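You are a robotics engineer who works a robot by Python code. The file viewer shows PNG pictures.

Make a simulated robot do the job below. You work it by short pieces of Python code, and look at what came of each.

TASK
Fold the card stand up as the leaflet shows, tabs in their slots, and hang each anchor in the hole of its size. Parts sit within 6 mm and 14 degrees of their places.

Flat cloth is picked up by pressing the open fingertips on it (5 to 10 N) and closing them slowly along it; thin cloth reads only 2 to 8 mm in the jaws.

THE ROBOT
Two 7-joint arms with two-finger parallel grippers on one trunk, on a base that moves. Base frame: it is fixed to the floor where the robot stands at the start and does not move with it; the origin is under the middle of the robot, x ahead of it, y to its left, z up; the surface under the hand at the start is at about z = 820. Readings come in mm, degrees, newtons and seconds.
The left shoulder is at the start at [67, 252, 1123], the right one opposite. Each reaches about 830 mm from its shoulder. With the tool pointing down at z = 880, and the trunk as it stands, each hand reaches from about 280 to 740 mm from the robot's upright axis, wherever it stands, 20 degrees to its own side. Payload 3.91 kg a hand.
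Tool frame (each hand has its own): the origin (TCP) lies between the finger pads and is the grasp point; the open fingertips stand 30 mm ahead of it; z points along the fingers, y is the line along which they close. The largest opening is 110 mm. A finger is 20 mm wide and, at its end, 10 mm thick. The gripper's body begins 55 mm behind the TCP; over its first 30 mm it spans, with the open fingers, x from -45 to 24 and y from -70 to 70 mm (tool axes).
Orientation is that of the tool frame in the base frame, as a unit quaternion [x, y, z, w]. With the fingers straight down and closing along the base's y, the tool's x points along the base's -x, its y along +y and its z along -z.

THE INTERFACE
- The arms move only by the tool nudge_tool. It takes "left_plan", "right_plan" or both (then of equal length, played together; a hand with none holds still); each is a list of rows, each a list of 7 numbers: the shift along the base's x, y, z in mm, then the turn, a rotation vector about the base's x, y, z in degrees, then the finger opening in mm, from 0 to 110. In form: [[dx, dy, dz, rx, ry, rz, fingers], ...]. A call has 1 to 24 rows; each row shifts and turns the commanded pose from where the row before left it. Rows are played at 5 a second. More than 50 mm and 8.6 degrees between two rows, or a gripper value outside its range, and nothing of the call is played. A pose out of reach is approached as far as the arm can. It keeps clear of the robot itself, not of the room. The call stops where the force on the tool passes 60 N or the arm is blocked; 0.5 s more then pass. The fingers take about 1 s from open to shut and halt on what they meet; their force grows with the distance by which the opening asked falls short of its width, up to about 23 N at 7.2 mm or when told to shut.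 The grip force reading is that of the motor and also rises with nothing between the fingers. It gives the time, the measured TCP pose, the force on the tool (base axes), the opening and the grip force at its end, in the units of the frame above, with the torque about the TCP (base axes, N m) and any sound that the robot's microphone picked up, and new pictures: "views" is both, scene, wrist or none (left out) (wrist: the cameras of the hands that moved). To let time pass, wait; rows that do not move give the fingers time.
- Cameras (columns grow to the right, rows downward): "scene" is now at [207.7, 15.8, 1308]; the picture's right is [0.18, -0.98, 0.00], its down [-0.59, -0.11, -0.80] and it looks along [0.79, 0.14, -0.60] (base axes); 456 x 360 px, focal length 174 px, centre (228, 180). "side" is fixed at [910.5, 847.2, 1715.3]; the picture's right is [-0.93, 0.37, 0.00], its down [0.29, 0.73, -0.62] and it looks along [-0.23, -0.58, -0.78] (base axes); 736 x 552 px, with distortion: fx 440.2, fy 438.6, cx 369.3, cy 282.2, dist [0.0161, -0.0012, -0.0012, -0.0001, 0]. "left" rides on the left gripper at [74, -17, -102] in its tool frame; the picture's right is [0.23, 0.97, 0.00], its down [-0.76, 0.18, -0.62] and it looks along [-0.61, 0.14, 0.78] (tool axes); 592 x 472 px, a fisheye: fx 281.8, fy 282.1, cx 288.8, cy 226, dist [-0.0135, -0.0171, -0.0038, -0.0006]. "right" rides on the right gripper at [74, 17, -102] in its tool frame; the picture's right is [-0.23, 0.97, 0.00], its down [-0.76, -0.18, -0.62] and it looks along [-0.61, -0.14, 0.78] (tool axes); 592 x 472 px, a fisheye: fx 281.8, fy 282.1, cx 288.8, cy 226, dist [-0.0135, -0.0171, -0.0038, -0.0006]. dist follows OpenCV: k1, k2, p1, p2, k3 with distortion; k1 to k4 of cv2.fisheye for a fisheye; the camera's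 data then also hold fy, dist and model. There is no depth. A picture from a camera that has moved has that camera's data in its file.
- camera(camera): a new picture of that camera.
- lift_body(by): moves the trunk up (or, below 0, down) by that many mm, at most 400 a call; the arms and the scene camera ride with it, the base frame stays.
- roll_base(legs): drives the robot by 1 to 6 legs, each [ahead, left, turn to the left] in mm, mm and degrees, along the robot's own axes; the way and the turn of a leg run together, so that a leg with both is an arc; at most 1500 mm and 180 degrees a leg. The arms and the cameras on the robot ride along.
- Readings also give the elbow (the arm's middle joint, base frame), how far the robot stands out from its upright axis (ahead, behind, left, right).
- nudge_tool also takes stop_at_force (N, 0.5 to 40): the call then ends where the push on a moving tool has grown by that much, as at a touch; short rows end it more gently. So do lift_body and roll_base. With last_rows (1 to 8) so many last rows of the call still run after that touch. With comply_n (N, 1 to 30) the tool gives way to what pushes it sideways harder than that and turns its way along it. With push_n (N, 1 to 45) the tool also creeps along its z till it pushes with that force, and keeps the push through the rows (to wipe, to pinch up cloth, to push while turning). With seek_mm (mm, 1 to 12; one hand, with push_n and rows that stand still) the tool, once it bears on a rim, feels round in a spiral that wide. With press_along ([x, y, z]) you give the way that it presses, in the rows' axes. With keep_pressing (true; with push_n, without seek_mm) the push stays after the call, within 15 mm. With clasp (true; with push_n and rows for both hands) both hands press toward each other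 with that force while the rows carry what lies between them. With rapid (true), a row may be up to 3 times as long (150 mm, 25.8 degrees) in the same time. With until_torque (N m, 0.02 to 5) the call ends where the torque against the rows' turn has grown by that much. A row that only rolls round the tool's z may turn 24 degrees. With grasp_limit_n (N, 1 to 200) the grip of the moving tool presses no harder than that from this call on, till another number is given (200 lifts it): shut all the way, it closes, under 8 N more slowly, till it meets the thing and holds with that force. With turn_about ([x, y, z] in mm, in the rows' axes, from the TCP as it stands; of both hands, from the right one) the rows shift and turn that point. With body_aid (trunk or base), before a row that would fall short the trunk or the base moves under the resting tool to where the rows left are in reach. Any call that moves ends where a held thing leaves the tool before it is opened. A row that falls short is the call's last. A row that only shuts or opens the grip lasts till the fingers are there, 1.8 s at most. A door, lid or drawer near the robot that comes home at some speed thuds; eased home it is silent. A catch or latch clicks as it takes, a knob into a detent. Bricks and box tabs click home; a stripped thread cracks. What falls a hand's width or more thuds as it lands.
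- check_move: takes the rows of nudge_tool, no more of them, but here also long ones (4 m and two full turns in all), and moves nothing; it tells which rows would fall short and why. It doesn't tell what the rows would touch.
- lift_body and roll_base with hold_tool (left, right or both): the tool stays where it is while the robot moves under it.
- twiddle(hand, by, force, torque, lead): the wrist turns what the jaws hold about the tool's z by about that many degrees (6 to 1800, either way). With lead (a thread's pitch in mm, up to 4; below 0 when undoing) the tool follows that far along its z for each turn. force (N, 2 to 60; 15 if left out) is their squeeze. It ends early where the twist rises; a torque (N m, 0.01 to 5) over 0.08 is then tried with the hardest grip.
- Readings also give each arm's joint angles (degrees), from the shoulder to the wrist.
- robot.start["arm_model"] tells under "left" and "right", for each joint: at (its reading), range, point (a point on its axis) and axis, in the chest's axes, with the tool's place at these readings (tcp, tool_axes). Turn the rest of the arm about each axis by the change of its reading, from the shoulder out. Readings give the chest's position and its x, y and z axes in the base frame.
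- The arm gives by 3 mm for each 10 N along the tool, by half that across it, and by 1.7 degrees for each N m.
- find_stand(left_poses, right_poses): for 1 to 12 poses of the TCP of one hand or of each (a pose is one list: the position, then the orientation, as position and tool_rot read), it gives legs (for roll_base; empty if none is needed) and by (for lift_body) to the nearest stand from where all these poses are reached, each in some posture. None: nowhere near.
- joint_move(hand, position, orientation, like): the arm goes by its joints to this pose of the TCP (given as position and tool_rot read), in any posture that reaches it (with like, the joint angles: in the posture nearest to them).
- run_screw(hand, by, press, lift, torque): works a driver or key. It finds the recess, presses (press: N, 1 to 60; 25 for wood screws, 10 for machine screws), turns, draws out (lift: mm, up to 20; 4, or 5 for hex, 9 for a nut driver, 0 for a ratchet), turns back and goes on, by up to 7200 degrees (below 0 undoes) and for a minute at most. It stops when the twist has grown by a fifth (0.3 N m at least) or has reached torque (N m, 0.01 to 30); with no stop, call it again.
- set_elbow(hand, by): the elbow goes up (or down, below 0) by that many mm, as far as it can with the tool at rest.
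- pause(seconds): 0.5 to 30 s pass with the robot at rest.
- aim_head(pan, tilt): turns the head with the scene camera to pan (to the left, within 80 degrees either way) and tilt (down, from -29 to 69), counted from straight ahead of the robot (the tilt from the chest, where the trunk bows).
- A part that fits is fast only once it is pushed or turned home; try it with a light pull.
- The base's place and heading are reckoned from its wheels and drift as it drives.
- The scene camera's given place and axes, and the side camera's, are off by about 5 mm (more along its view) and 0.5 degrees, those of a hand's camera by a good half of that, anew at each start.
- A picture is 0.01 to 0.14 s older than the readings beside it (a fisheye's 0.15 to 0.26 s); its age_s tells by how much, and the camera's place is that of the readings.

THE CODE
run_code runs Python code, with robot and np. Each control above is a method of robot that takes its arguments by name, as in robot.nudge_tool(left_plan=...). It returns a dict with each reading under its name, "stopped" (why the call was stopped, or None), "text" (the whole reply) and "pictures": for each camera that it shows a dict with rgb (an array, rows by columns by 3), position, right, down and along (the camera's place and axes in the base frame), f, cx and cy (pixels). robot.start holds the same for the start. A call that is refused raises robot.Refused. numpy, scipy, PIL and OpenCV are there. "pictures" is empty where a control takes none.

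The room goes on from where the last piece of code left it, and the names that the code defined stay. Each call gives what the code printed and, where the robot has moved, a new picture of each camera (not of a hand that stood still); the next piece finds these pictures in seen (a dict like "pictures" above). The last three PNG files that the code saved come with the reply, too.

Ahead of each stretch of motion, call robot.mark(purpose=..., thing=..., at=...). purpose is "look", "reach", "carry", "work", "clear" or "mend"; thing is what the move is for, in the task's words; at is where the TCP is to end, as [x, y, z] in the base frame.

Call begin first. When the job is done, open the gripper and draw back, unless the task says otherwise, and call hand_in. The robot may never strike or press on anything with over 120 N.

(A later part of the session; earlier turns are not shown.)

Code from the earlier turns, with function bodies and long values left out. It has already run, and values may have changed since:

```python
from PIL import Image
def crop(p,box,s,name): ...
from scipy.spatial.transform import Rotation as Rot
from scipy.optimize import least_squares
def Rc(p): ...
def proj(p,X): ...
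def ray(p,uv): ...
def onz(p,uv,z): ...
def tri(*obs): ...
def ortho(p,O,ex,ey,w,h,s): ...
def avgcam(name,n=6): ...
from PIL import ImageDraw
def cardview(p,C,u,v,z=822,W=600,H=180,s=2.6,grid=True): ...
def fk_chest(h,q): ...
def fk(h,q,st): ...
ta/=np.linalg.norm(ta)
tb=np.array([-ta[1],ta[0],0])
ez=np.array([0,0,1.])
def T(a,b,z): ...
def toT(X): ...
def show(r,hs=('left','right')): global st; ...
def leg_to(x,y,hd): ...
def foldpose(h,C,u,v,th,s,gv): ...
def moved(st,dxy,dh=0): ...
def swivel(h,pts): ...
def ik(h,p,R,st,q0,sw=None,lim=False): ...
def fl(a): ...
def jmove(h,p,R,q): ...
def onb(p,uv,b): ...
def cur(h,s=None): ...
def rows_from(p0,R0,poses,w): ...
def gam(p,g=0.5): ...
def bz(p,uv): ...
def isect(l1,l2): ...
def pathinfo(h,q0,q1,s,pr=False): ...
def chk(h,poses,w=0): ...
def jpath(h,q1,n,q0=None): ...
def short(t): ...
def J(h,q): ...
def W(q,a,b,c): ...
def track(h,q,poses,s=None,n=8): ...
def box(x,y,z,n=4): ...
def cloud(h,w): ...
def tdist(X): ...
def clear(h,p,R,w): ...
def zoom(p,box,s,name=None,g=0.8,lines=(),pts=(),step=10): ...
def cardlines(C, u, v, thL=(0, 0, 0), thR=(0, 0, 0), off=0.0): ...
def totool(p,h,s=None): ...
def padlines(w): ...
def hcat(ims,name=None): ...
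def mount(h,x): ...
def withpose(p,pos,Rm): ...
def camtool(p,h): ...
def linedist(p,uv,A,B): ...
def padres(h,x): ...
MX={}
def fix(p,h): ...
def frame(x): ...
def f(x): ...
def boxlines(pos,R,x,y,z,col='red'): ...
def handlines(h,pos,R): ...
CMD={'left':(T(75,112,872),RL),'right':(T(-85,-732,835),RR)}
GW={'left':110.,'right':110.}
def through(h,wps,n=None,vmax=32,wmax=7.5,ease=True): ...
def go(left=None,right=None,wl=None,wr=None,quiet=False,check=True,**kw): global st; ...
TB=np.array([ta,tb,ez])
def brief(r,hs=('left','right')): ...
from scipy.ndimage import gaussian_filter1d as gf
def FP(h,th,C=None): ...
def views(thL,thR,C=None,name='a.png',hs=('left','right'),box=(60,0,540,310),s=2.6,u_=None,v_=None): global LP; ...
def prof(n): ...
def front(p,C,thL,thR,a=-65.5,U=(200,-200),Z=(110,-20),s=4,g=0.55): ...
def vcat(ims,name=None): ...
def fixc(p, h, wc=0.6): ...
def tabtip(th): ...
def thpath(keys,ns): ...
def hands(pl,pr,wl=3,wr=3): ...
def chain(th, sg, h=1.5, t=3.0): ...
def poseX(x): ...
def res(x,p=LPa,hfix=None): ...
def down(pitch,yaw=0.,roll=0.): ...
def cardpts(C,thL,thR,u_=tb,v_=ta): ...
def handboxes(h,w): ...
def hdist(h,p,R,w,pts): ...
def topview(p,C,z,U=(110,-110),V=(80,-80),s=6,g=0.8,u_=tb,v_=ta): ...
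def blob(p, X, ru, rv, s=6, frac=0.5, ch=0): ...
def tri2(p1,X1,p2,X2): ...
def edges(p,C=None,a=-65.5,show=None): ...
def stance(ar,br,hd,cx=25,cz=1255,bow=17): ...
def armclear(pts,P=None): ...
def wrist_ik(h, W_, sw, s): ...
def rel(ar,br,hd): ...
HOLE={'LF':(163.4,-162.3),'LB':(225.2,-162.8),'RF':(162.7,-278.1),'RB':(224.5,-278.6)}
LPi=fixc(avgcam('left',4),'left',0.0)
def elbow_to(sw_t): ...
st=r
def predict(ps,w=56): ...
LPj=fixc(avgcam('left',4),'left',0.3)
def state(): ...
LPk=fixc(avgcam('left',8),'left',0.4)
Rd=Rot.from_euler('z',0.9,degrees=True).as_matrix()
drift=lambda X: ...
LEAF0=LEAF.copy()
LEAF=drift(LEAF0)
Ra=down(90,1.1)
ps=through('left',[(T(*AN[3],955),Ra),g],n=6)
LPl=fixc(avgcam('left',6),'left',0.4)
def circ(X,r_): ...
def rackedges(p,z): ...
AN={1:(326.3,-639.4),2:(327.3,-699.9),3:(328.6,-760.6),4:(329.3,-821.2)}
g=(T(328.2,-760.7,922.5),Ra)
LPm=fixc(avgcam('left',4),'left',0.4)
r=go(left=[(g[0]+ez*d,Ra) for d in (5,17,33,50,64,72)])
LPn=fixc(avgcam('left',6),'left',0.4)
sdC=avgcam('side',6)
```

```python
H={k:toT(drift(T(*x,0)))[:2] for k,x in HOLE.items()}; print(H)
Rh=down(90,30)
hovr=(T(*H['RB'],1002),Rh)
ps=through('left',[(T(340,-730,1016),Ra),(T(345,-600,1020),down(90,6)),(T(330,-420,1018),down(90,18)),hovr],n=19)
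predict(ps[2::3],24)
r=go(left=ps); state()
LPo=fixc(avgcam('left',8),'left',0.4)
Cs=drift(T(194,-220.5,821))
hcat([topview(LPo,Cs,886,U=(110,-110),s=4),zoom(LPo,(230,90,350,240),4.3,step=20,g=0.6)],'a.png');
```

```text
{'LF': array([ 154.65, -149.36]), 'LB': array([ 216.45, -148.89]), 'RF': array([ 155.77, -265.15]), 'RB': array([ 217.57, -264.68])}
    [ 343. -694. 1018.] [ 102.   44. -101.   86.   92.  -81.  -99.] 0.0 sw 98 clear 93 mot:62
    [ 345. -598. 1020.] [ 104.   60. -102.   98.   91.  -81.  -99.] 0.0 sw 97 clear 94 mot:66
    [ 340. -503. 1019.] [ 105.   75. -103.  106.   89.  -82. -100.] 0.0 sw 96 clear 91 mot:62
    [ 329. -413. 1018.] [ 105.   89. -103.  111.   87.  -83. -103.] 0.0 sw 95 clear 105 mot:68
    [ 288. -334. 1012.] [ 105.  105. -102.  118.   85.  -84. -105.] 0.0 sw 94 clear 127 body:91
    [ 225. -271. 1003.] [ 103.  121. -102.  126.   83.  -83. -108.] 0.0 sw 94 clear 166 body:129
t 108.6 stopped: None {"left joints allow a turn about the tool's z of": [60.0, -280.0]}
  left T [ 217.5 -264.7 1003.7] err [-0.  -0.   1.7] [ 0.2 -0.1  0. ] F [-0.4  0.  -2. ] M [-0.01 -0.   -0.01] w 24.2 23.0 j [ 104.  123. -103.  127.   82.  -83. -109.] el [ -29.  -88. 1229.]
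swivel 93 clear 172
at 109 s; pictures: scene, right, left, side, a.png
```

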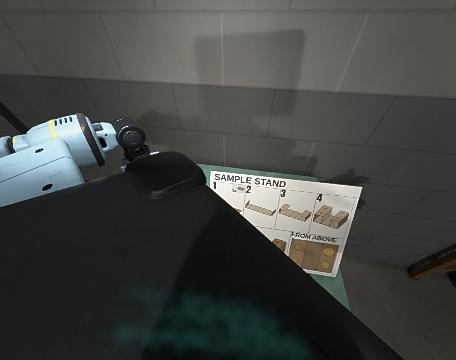

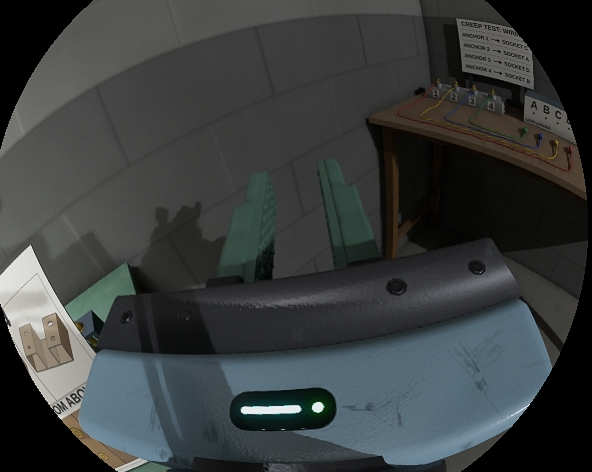

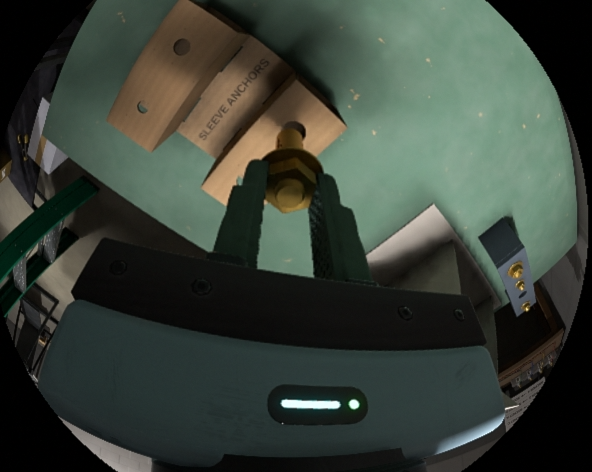

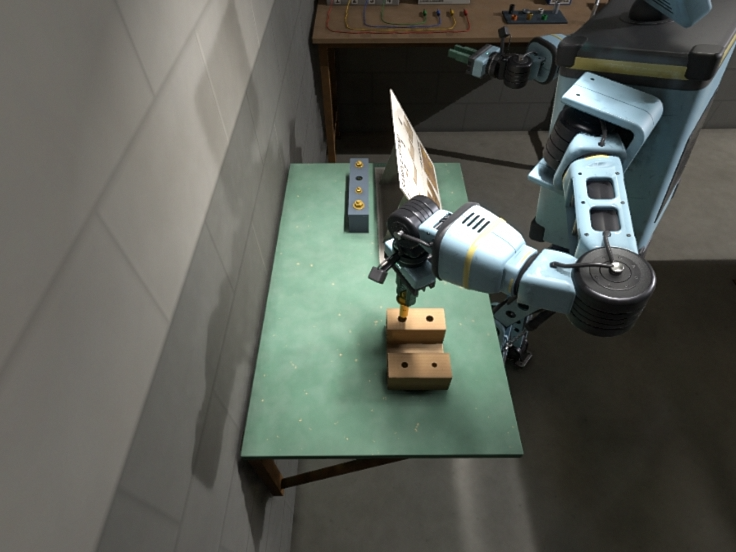

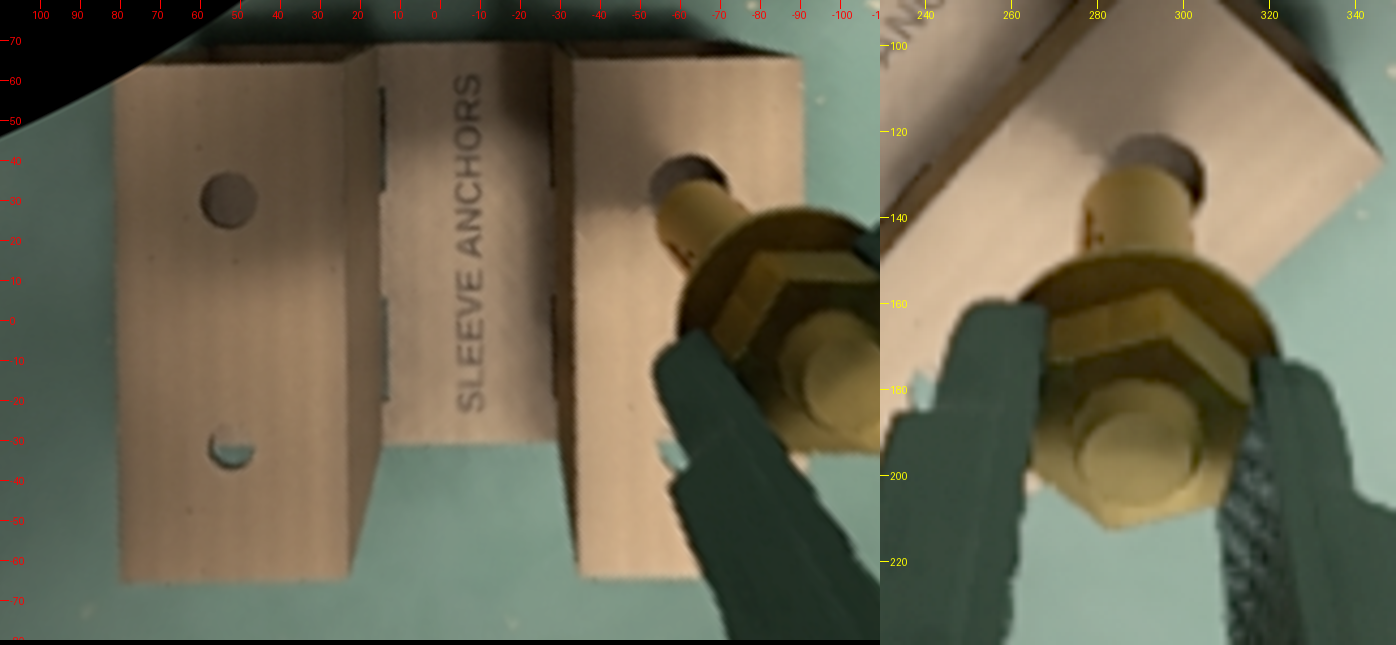

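```python
def incam(p): return withpose(p,*mount('left',MX['left']))
def toolview(p,depth,rad,c=(0,0),half=22,s=11,g=0.6):
    q=incam(p); q['rgb']=gam(p,g)
    im=Image.fromarray(ortho(q,[half,-half,depth],[0,1,0],[-1,0,0],2*half,2*half,s)); d=ImageDraw.Draw(im)
    x,y=(half+c[1])*s,(half-c[0])*s; d.ellipse([x-rad*s,y-rad*s,x+rad*s,y+rad*s],outline='red')
    for k in range(-20,21,5):
        d.line([(half+k)*s,0,(half+k)*s,8],fill='cyan'); d.text(((half+k)*s-5,9),str(k),fill='cyan'); d.line([0,(half-k)*s,8,(half-k)*s],fill='cyan'); d.text((10,(half-k)*s-5),str(k),fill='cyan')
    return im
from scipy.ndimage import map_coordinates
def arcfit(p,depth,rad,c0=(0,0),span=(-80,80),rng=4,dr=0.):
    q=incam(p); im=gf(np.log(p['rgb'].astype(float)+15),(0.5,0.5,0)); t=np.radians(np.linspace(*span,40)); best=(-1,)
    X,Y,Rr=np.meshgrid(c0[0]+np.arange(-rng,rng+.01,.15),c0[1]+np.arange(-rng,rng+.01,.15),rad+np.arange(-dr,dr+.01,.2),indexing='ij')
    def samp(o):
        uv=proj(q,np.stack([X[...,None]+(Rr[...,None]+o)*np.cos(t),Y[...,None]+(Rr[...,None]+o)*np.sin(t),np.full(X.shape+(40,),depth)],-1))
        return np.stack([map_coordinates(im[...,k],[uv[...,1],uv[...,0]],order=1) for k in range(3)],-1)
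    sc=np.sqrt(np.linalg.norm(samp(0.45)-samp(-0.45),axis=-1)).mean(-1); i=np.unravel_index(np.argmax(sc),sc.shape)
    return np.array([X[i],Y[i],Rr[i]])
w_=arcfit(LPo,32.5,19.3,span=(-55,55),rng=2.5); tip=arcfit(LPo,91,8.5,span=(-70,70),rng=2.5,dr=1.); ho=arcfit(LPo,118,10.3,(-2,3),span=(-50,100),dr=0.6); rk=arcfit(LPn,106.5,10.3,span=(-90,80),dr=1.2)
print('washer',w_,'tip',tip,'hole',ho,'rack hole',rk)
hcat([toolview(LPo,91,tip[2],tip),toolview(LPo,118,ho[2],ho),toolview(LPn,106.5,rk[2],rk)],'a.png');
```

```text
Traceback (most recent call last):
  File "code70", line 19, in <module>
    w_=arcfit(LPo,32.5,19.3,span=(-55,55),rng=2.5); tip=arcfit(LPo,91,8.5,span=(-70,70),rng=2.5,dr=1.); ho=arcfit(LPo,118,10.3,(-2,3),span=(-50,100),dr=0.6); rk=arcfit(LPn,106.5,10.3,span=(-90,80),dr=1.2)
  File "code70", line 12, in arcfit
    q=incam(p); im=gf(np.log(p['rgb'].astype(float)+15),(0.5,0.5,0)); t=np.radians(np.linspace(*span,40)); best=(-1,)
                   ~~^^^^^^^^^^^^^^^^^^^^^^^^^^^^^^^^^^^^^^^^^^^^^^^
TypeError: float() argument must be a string or a real number, not 'tuple'
at 109 s; pictures: none, as the robot has not moved
```

```python
from scipy.ndimage import gaussian_filter
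def arcfit(p,depth,rad,c0=(0,0),span=(-80,80),rng=4,dr=0.):
    q=incam(p); im=gaussian_filter(np.log(p['rgb'].astype(float)+15),(0.5,0.5,0)); t=np.radians(np.linspace(*span,40))
    X,Y,Rr=np.meshgrid(c0[0]+np.arange(-rng,rng+.01,.15),c0[1]+np.arange(-rng,rng+.01,.15),rad+np.arange(-dr,dr+.01,.2),indexing='ij')
    def samp(o):
        uv=proj(q,np.stack([X[...,None]+(Rr[...,None]+o)*np.cos(t),Y[...,None]+(Rr[...,None]+o)*np.sin(t),np.full(X.shape+(40,),depth)],-1))
        return np.stack([map_coordinates(im[...,k],[uv[...,1],uv[...,0]],order=1) for k in range(3)],-1)
    sc=np.sqrt(np.linalg.norm(samp(0.45)-samp(-0.45),axis=-1)).mean(-1); i=np.unravel_index(np.argmax(sc),sc.shape)
    return np.array([X[i],Y[i],Rr[i]])
w_=arcfit(LPo,32.5,19.3,span=(-55,55),rng=2.5); tip=arcfit(LPo,91,8.5,span=(-70,70),rng=2.5,dr=1.); ho=arcfit(LPo,118,10.3,(-2,3),span=(-50,100),dr=0.6); rk=arcfit(LPn,106.5,10.3,span=(-90,80),dr=1.2)
print('washer',w_,'tip',tip,'hole',ho,'rack hole',rk)
hcat([toolview(LPo,91,tip[2],tip),toolview(LPo,118,ho[2],ho),toolview(LPn,106.5,rk[2],rk)],'a.png');
```

```text
washer [-0.85  0.2  19.3 ] tip [0.05 0.8  9.5 ] hole [-2.4  4.1  9.7] rack hole [-0.55 -0.55 10.9 ]
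at 109 s; pictures: a.png
```

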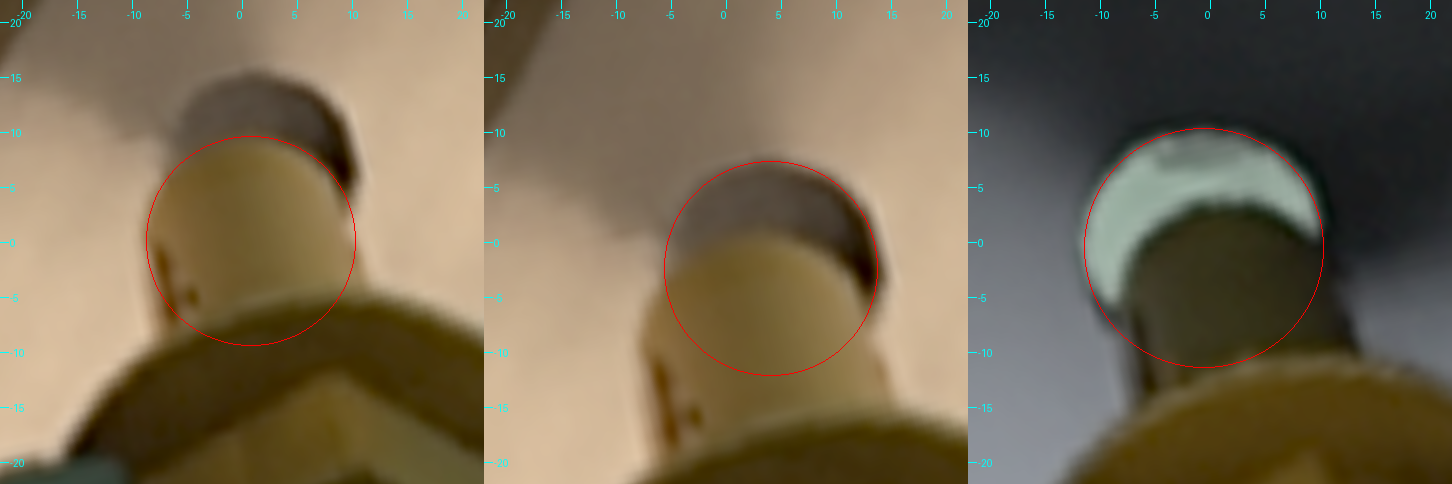

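```python
p_,R_=CMD['left']; p1=p_+R_@np.array([-2.4,3.6,0])
r=go(left=[(p1-ez*8,R_),(p1-ez*17,R_),(p1-ez*21,R_)],check=False)
LPp=fixc(avgcam('left',8),'left',0.4)
d_=st['left_position'][2]-885
hcat([toolview(LPp,d_,10.1,(0,0.5)),toolview(LPp,93,8.7,(0,0.5)),topview(LPp,Cs,885,U=(110,-110),s=3)],'a.png'); print(d_)
```

```text
t 109.6 stopped: None {"left joints allow a turn about the tool's z of": [60.0, -280.0]}
  left T [ 218.5 -268.7  981.3] err [1.3 0.3 0.3] [0.1 0.  0.1] F [-0.5  0.  -2.2] M [ 0.02 -0.02  0.01] w 24.2 23.3 j [ 103.  122. -106.  126.   80.  -79. -108.] el [ -24.  -87. 1232.]
96.29999999999995
at 110 s; pictures: scene, right, left, side, a.png
```

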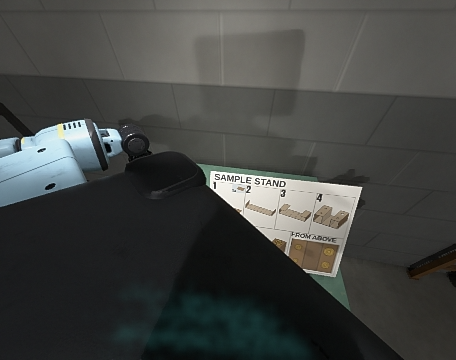

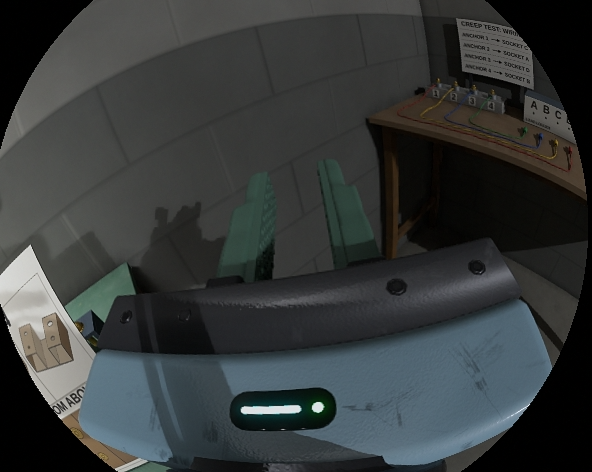

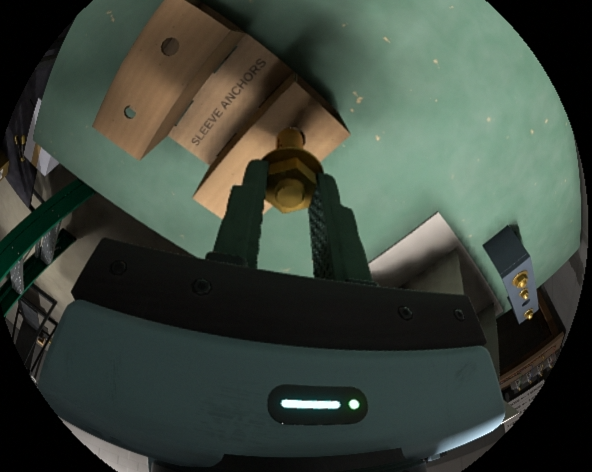

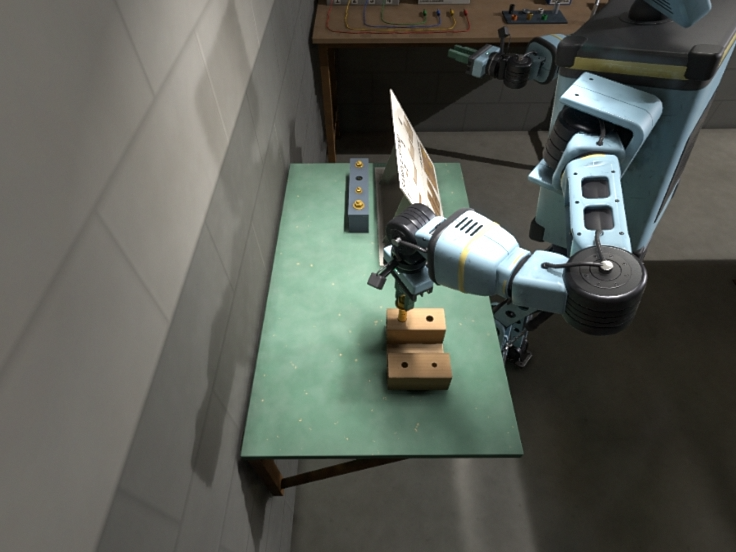

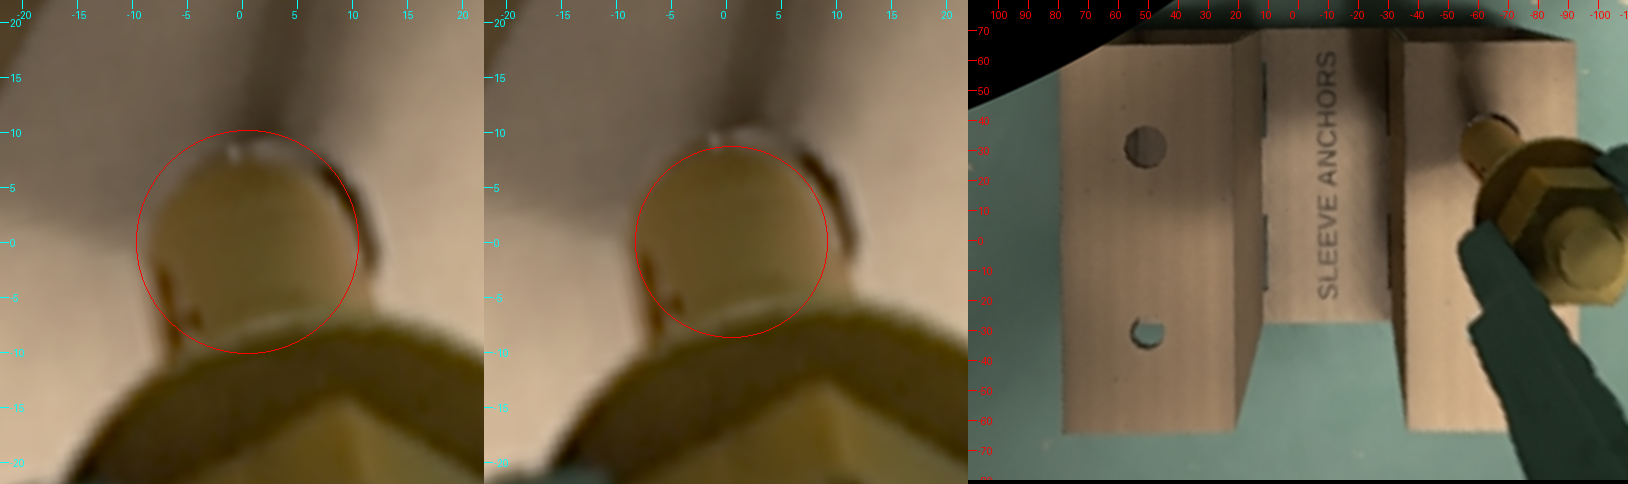

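```python
p_,R_=CMD['left']; p1=p_+R_@np.array([-0.3,1.3,0])
zs=[p1[2],p1[2]-2,p1[2]-5]+list(np.linspace(p1[2]-9,921,11))+[919,918]
r=go(left=[(np.r_[p1[:2],z],R_) for z in zs],check=False,stop_at_force=4)
LPq=fixc(avgcam('left',4),'left',0.2)
d_=st['left_position'][2]-885
hcat([toolview(LPq,d_,10.1,(0,0.5)),topview(LPq,Cs,885,U=(110,-110),s=3)],'a.png'); print(d_)
```

```text
t 111.1 stopped: stopped in row 5 (left hand): the force on the tool changed by as much as was asked; the commanded pose now lies on the row's line, as far along as the tool got {"left joints allow a turn about the tool's z of": [60.0, -280.0], 'stopped in row 5 (left hand)': "the force on the tool changed by as much as was asked; the commanded pose now lies on the row's line, as far along as the tool got"}
  left T [ 217.6 -269.7  975.3] err [0. 0. 0.] [0. 0. 0.] F [-0.1  0.4 -1.1] M [ 0.03  0.03 -0.03] w 24.2 22.8 j [ 104.  122. -108.  126.   79.  -79. -108.] el [ -25.  -91. 1232.]
90.29999999999995
at 111 s; pictures: scene, left, side, a.png
```

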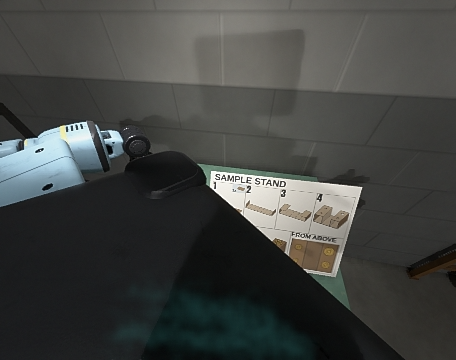

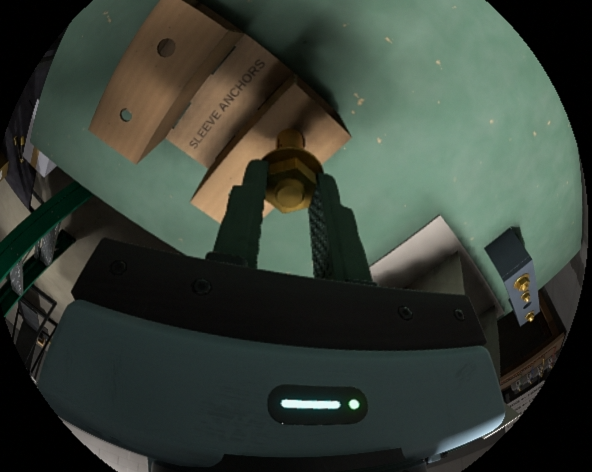

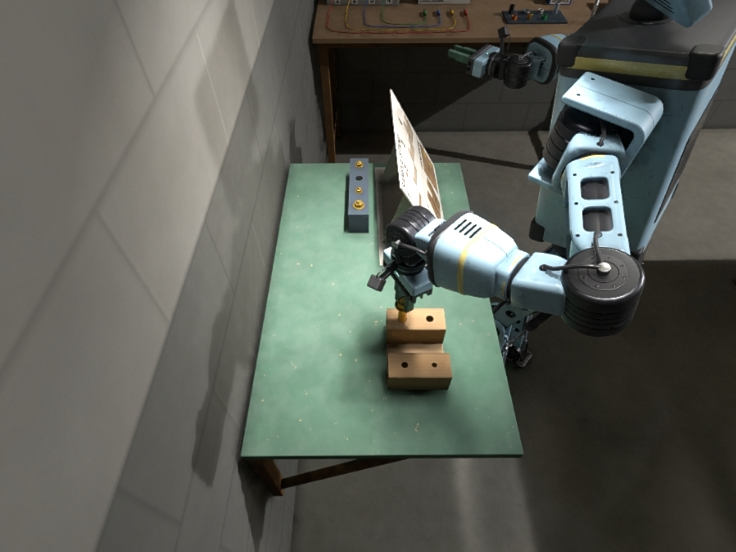

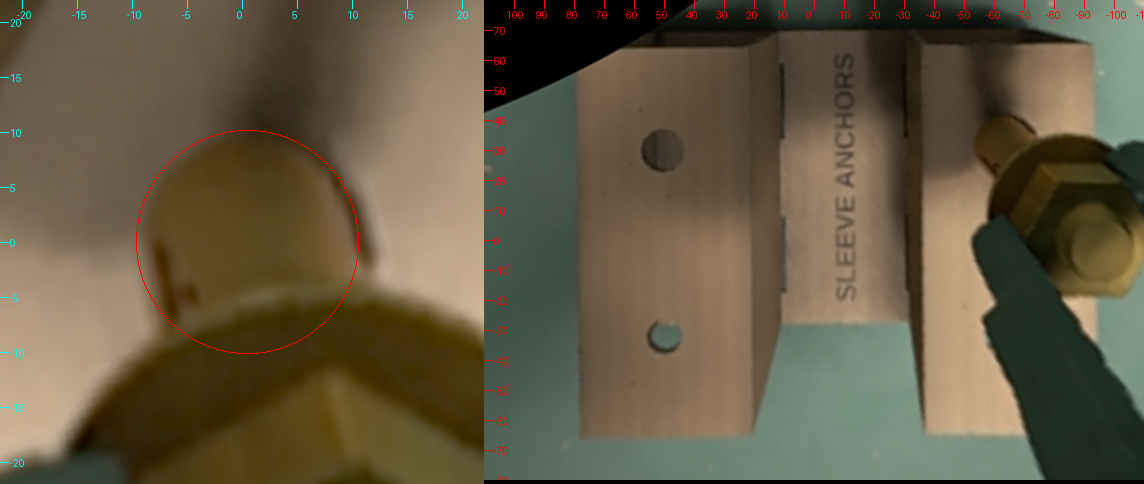

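```python
def standfit(p,x0=None,vis=True):
    # fit place, turn and height of the stand's top faces to the picture's edges
    im=gaussian_filter(np.log(p['rgb'].astype(float)+15),(0.6,0.6,0)); P=[];N=[]
    for c in (57.9,-57.9):
        for s_ in (-1,1):
            for t in np.linspace(-60,60,25): P.append((c+s_*28.6,t)); N.append((s_,0))
            for t in np.linspace(-25,25,14): P.append((c+t,s_*65)); N.append((0,s_))
    for (uu,vv,r_) in HM.values():
        for t in np.linspace(0,2*np.pi,16,endpoint=False): P.append((uu+r_*np.cos(t),vv+r_*np.sin(t))); N.append((np.cos(t),np.sin(t)))
    P=np.array(P);N=np.array(N)
    def Wd(x,Q):
        C,uu,vv=frame(x); return C+Q[:,:1]*uu+Q[:,1:]*vv
    x=np.array(x0,float)
    for rng in (4,2,1.2):
        o=np.arange(-rng-.5,rng+.51,.1); ims=np.array([np.stack([map_coordinates(im[...,k],proj(p,Wd(x,P+N*d)).T[::-1],order=1) for k in range(3)],-1) for d in o])
        g_=np.linalg.norm(ims[10:]-ims[:-10],axis=-1); i=g_.argmax(0); ok=(g_.max(0)>0.09)&(i>0)&(i<len(g_)-1)
        uv=proj(p,Wd(x,P+N*o[5:-5][i][:,None])); ok&=(uv[:,1]>3)&(uv[:,1]<235+0.15*(uv[:,0]-100))&~((uv[:,1]>122)&(abs(uv[:,0]-291)<20+np.maximum(uv[:,1]-135,0)*1.1))
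        D=np.array([ray(p,q) for q in uv[ok]]); O=np.array(p['position'])
        def f(x):
            C,uu,vv=frame(x); X=O+D*((x[2]-O[2])/D[:,2])[:,None]-C; return ((np.stack([X@uu,X@vv],1)-P[ok])*N[ok]).sum(1)
        r_=least_squares(f,x,loss='cauchy',f_scale=0.3); x=r_.x
    return x,int(ok.sum()),round(float(np.median(abs(r_.fun))),2)
HM={'LF':(57.9,-31,5.65),'LB':(57.9,31,7.05),'RF':(-57.9,-31,8.65),'RB':(-57.9,31,10.15)}
def holeat(x,k): C,uu,vv=frame(x); return C+uu*HM[k][0]+vv*HM[k][1]
def tool_of(p):
    m,Rm=mount('left',MX['left']); R=Rc(p).T@Rm; return np.array(p['position'])-R@m,R
xs=np.array([187,-213.5,885,0.7])
for p in (LPo,LPp,LPq):
    x,n_,e=standfit(p,xs); tp,R=tool_of(p); print(x,n_,e,'hole in tool',R.T@(holeat(x,'RB')-tp))
ht=R.T@(holeat(x,'RB')-tp); tip=arcfit(LPp,ht[2],9.0,span=(-80,80),rng=2.5); print(tip,arcfit(LPo,ht[2],9.0,span=(-80,80),rng=2.5),arcfit(LPn,ht[2],9.0,span=(-80,80),rng=2.5,dr=0.8))
hcat([toolview(LPq,ht[2],10.15,ht,half=16,s=18,g=0.8),toolview(LPq,ht[2],9,tip,half=16,s=18,g=0.8)],'a.png');
```

```text
[ 185.89 -212.17  885.22    0.75] 146 0.26 hole in tool [ -2.51   4.54 117.81]
[ 186.74 -214.1   884.08    0.61] 139 0.28 hole in tool [-1.35  2.55 97.6 ]
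[ 185.92 -214.6   884.73    0.74] 135 0.3 hole in tool [-1.54  2.3  91.25]
[2.  1.7 9. ] [0.65 0.65 9.  ] [0.2 0.2 8.8]
at 111 s; pictures: a.png
```

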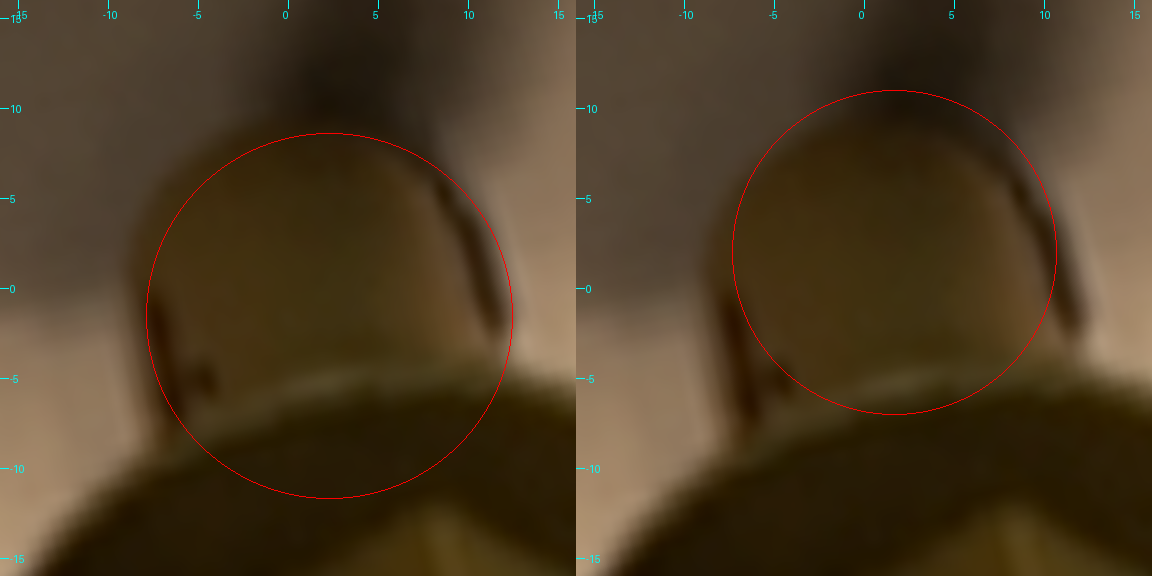

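```python
def nudge(ds,w=None,**kw):
    p_,R_=CMD['left']; return go(left=[(p_+np.array(d)@TB,R_) for d in ds],wl=w,check=False,**kw)
def measure(k,n=6):
    global xs,LPx
    LPx=fixc(avgcam('left',n),'left',0.3); x,n_,e=standfit(LPx,xs); tp,R=tool_of(LPx); ht=R.T@(holeat(x,k)-tp); print('stand',x,n_,e,'hole in tool',ht); return ht,R
r=nudge([(-0.2,-0.6,2),(-0.75,-2.6,2)])
ht,R=measure('RB')
toolview(LPx,ht[2],10.15,ht,half=16,s=14,g=0.7).save('a.png')
```

```text
t 111.8 stopped: None {"left joints allow a turn about the tool's z of": [60.0, -280.0]}
  left T [ 217.9 -271.3  977.2] err [ 1.   1.  -0.1] [0. 0. 0.] F [ 0.3  0.3 -3.2] M [0.02 0.02 0.01] w 24.2 23.1 j [ 103.  122. -108.  127.   79.  -79. -107.] el [ -20.  -89. 1233.]
stand [ 186.41 -214.9   884.6     0.7 ] 133 0.27 hole in tool [ 0.05  1.37 92.72]
at 112 s; pictures: scene, side, a.png
```

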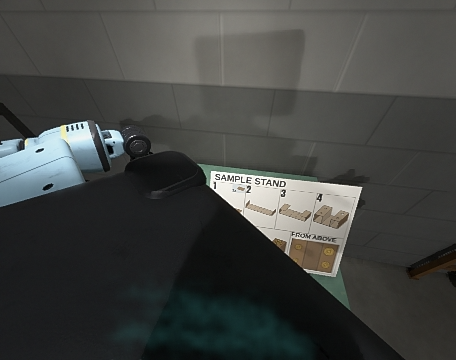

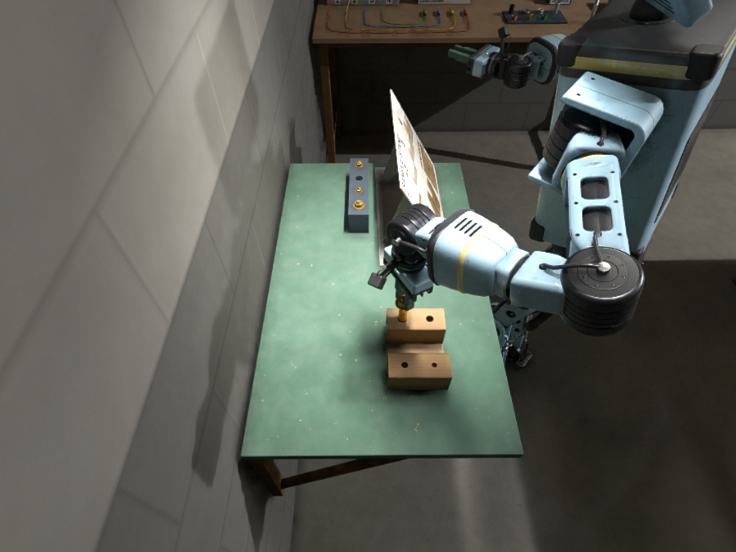

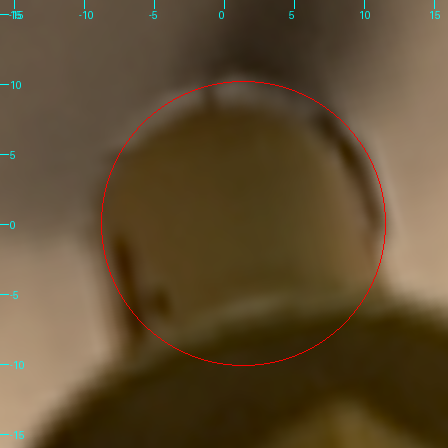

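```python
def lower(dxy,zend,force=4):
    p_,R_=CMD['left']; p1=p_+R_@np.array([dxy[0],dxy[1],0])
    zs=[p1[2]-0.3,p1[2]-2,p1[2]-4.5]; n=int(np.ceil((p1[2]-8-zend-3)/5))+1
    zs+=list(np.linspace(p1[2]-8,zend+3,n))+[zend+1,zend]
    r=go(left=[(np.r_[p1[:2],z],R_) for z in zs],check=False,stop_at_force=force,quiet=True)
    print('stopped' if r['stopped'] else 'ran',toT(r['left_position']),TB@r['left_contact_force'],r['left_grip_width'],r.get('heard')); return r
r=lower((-0.3,1.1),917.5)
ht,R=measure('RB')
```

```text
stopped [ 218.71 -273.05  975.9 ] [-0.27  0.97 -1.8 ] 24.2 None
stand [ 186.89 -213.63  884.38    0.66] 143 0.27 hole in tool [ 0.99 -1.6  91.68]
at 113 s; pictures: scene, right, side
```

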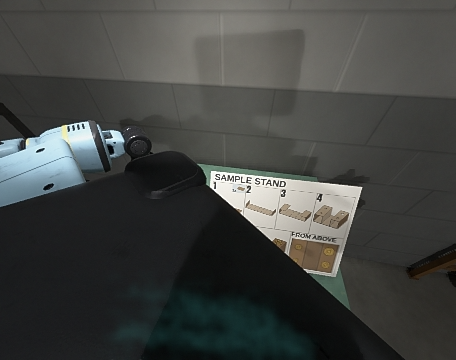

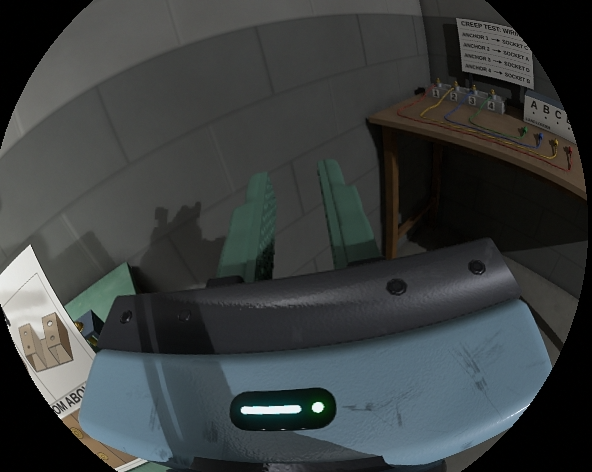

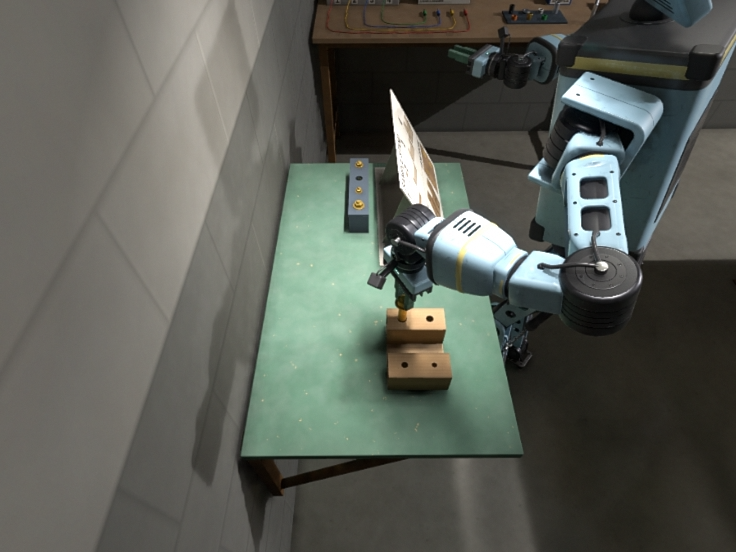

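```python
def slidein(dxy,zend,force=6,dz0=0.):
    p_,R_=CMD['left']; d=R_@np.array([dxy[0],dxy[1],0]); d[2]=0; p_=p_-ez*dz0
    P=[p_+d*f-ez*z for f,z in ((0.35,0.4),(0.7,0.7),(1.0,1.0),(1.2,1.4),(1.2,2.5),(1.1,5))]
    n=int(np.ceil((p_[2]-9-zend-3)/5))+1
    P+=[np.r_[(p_+d)[:2],z] for z in list(np.linspace(p_[2]-9,zend+3,n))+[zend+1,zend]]
    r=go(left=[(q,R_) for q in P],check=False,stop_at_force=force,quiet=True)
    print(r['stopped'] and r['stopped'][:20],toT(r['left_position']),TB@r['left_contact_force'],r['left_grip_width'],r.get('heard')); return r
r=slidein((0.6,-2.1),917.5)
ht,R=measure('RB')
```

```text
None [ 218.08 -270.3   918.4 ] [-0.09 -0.04 -1.1 ] 24.2 None
stand [ 186.74 -212.85  883.22    0.69] 125 0.25 hole in tool [ 0.28  0.45 35.57]
at 117 s; pictures: scene, right, left, side
```

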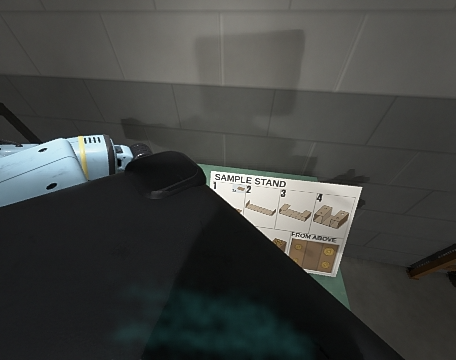

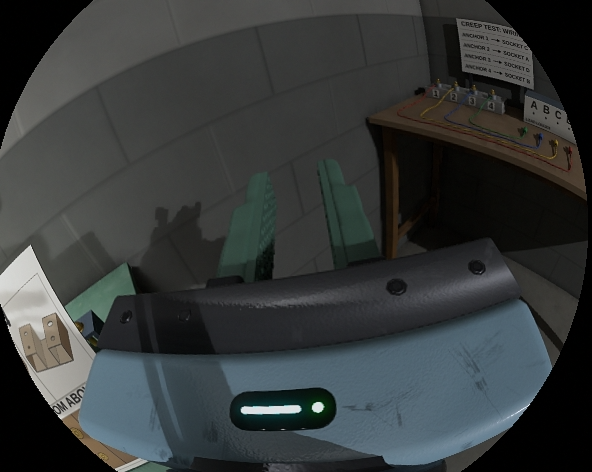

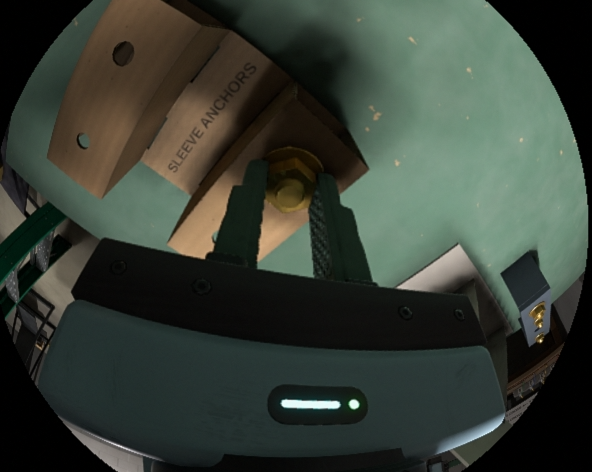

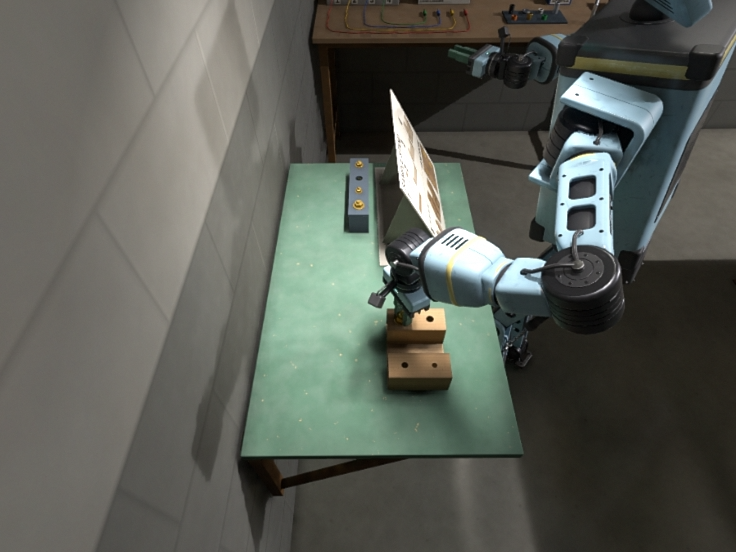

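```python
def release(k,name,w,dz=1.5):
    p_,R_=CMD['left']; robot.mark(purpose='clear',thing=name,at=fl(p_+ez*40))
    return go(left=[(p_-ez*dz,R_)]*2,wl=[0,w],check=False,quiet=True)
def fetchpath(i,zend):
    p_,R_=CMD['left']; A=AN[i]
    wp=[(p_+ez*38,R_),(T(318,-410,985),down(90,16)),(T(332,min(A[1]+55,-570),985),down(90,3)),(T(*A,958),Ra),(T(*A,zend),Ra)]
    return through('left',wp,n=20 if i<3 else 24)
release('RB','largest anchor',38)
ps=fetchpath(1,928); predict(ps[1::2],38)
assert min(armclear(t[2]) for t in track('left',st['left_joint angles'],ps,n=2))>15
robot.mark(purpose='reach',thing='second largest anchor',at=fl(T(*AN[1],923)))
r=go(left=ps,wl=38); state()
def anchor_in_tool(rw,th):
    global LPy
    LPy=fixc(avgcam('left',6),'left',0.3); d=tool_of(LPy)[0][2]-(889+th/2); c=arcfit(LPy,d,rw,span=(-100,100),rng=5); print('depth',round(d,1),'washer in tool',c)
    toolview(LPy,d,rw,c).save('a.png'); return c
c=anchor_in_tool(16.3,3)
```

```text
[ 218. -271.  954.] [ 102.  120. -112.  125.   77.  -74. -106.] 0.0 sw 100 clear 148 body:130
    [ 239. -292.  970.] [ 103.  115. -109.  124.   80.  -77. -108.] 0.0 sw 98 clear 133 body:109
    [ 280. -339.  980.] [ 105.  104. -109.  119.   82.  -79. -106.] 0.0 sw 97 clear 103 body:80
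    [ 313. -394.  985.] [ 106.   93. -109.  113.   84.  -78. -105.] 0.0 sw 98 clear 83 mot:65
    [ 323. -442.  985.] [ 105.   85. -109.  111.   85.  -77. -103.] 0.0 sw 99 clear 70 mot:53
    [ 328. -495.  985.] [ 105.   76. -108.  108.   87.  -76. -101.] 0.0 sw 100 clear 68 mot:50
    [ 331. -548.  985.] [ 104.   67. -108.  105.   88.  -76. -100.] 0.0 sw 100 clear 64 mot:53
    [ 331. -601.  983.] [ 103.   59. -107.  100.   89.  -75. -100.] 0.0 sw 101 clear 64 mot:53
    [ 326. -639.  954.] [ 100.   52. -107.   95.   88.  -72.  -99.] 0.0 sw 103 clear 44 j6:44
    [ 326. -639.  928.] [  97.   51. -108.   93.   87.  -69.  -99.] 0.0 sw 104 clear 30 j6:42
t 122.2 stopped: None {"left joints allow a turn about the tool's z of": [70.0, -270.0]}
  left T [ 323.9 -639.3  929. ] err [-2.4  0.1  1. ] [-0.1 -0.1  0. ] F [-0.8  0.6  0.1] M [-0.03  0.01  0.  ] w 38.4 0.0 j [  97.   51. -109.   94.   87.  -69.  -98.] el [ 248. -361. 1231.]
swivel 104 clear 29
depth 38.7 washer in tool [ 1.75  1.   16.3 ]
at 122 s; pictures: scene, left, side, a.png
```

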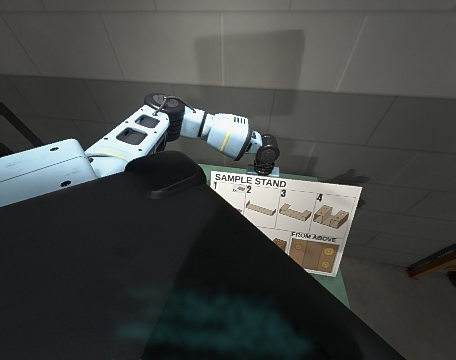

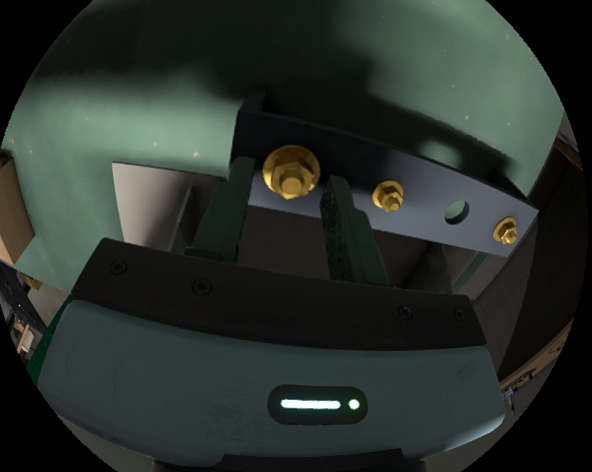

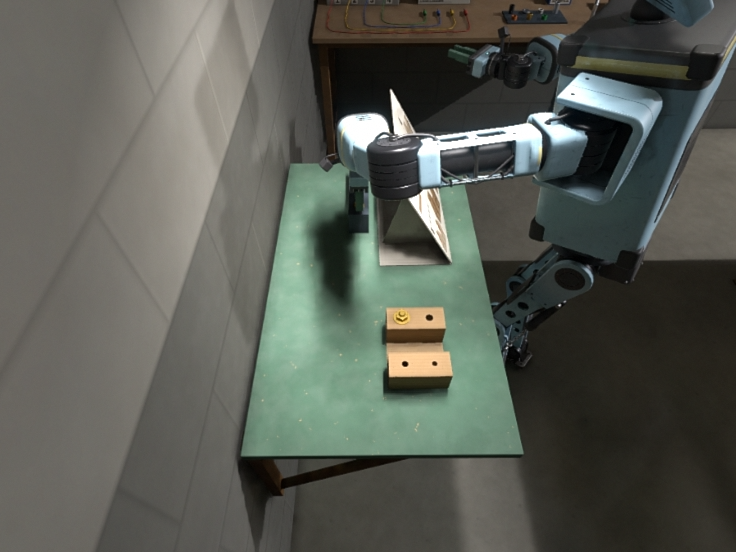

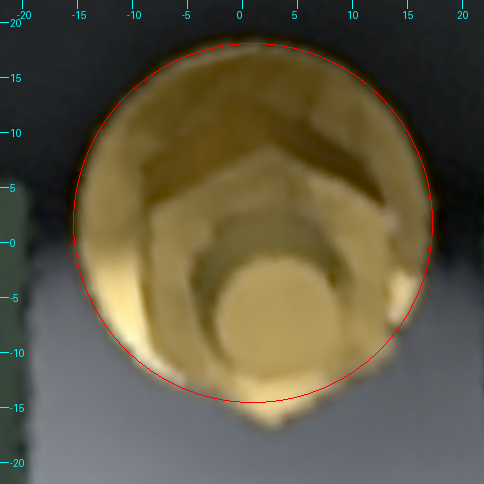

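```python
sdD=avgcam('side',6)
def grip(c,z,wlo,whi):
    p_,R_=CMD['left']; p1=p_+R_@np.array([c[0]*0.8,c[1]*0.8,0]); p1[2]=z
    r=go(left=[((p_+p1)/2,R_),(p1,R_),(p1,R_)],wl=[GW['left']-5,GW['left']-10,0],check=False)
    assert wlo<r['left_grip_width']<whi
def carrypath(i,k,yaw,zh):
    p_,R_=CMD['left']; hp=holeat(xs,k); hp[2]=zh; A=toT(p_)
    a_=[(p_+ez*d,R_) for d in (5,18,38,58,75)]
    keep=CMD['left']; CMD['left']=a_[-1]
    wp=[(T(A[0]+8,A[1]+30,1018),Ra),(T(325,-425,1020),down(90,yaw*0.55)),(hp+ez*22+TB.T@np.array([12,-12,0]),down(90,yaw)),(hp,down(90,yaw))]
    b_=through('left',wp,n=16 if i==1 else 19); CMD['left']=keep
    return a_+b_
xs=np.array([186.5,-215.5,884.5,0.7])
grip(c,922.5,17,23)
ps=carrypath(1,'RF',35,990)
print([toT(p).round().tolist() for p,R in ps[4::2]],min(armclear(t[2]) for t in track('left',st['left_joint angles'],ps,n=2)),[hdist('left',*p,20,LEAF) for p in ps[8:20]])
robot.mark(purpose='carry',thing='second largest anchor',at=fl(holeat(xs,'RF')+ez*33))
r=go(left=ps)
ht,R=measure('RF')
tip=arcfit(LPx,91,7.4,span=(-80,80),rng=2.5); print(tip)
hcat([toolview(LPx,91,7.4,tip,half=16,s=14),toolview(LPx,ht[2],8.65,ht,half=16,s=14),topview(LPx,Cs,884.5,U=(110,-110),s=3)],'a.png')
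hcat([zoom(p,(378,298,462,398),6) for p in (sdC,sdD)],'b.png');
```

```text
t 123.3 stopped: None {"left joints allow a turn about the tool's z of": [70.0, -270.0]}
  left T [ 326.9 -639.7  923.9] err [-0.9  0.5  1.4] [ 0.  -0.1  0. ] F [ 0.6 -0.2 -0.5] M [ 0.03 -0.03 -0.02] w 20.5 23.3 j [  97.   51. -109.   93.   86.  -69.  -99.] el [ 248. -362. 1228.]
[[328.0, -640.0, 998.0], [336.0, -601.0, 1018.0], [334.0, -536.0, 1019.0], [330.0, -468.0, 1020.0], [321.0, -412.0, 1020.0], [281.0, -365.0, 1019.0], [220.0, -323.0, 1017.0], [170.0, -287.0, 1012.0], [156.0, -274.0, 990.0]] 30.68142591450506 ['mot:55', 'mot:54', 'mot:53', 'mot:58', 'mot:63', 'mot:64', 'body:68', 'body:65', 'body:77', 'body:97', 'body:117', 'body:127']
t 128.0 stopped: None {"left joints allow a turn about the tool's z of": [70.0, -280.0]}
  left T [ 153.9 -270.8  993.1] err [-2.3  3.   3.1] [-0.2 -0.1 -0.3] F [ 0.6 -0.8 -1.9] M [ 0.02 -0.02 -0.01] w 20.5 22.6 j [ 107.  133. -108.  138.   77.  -85. -102.] el [ -92.  -85. 1216.]
stand [ 186.17 -216.21  883.97    1.44] 124 0.21 hole in tool [ -0.07   2.96 107.94]
[-1.    0.95  7.4 ]
at 128 s; pictures: scene, left, side, a.png, b.png
```

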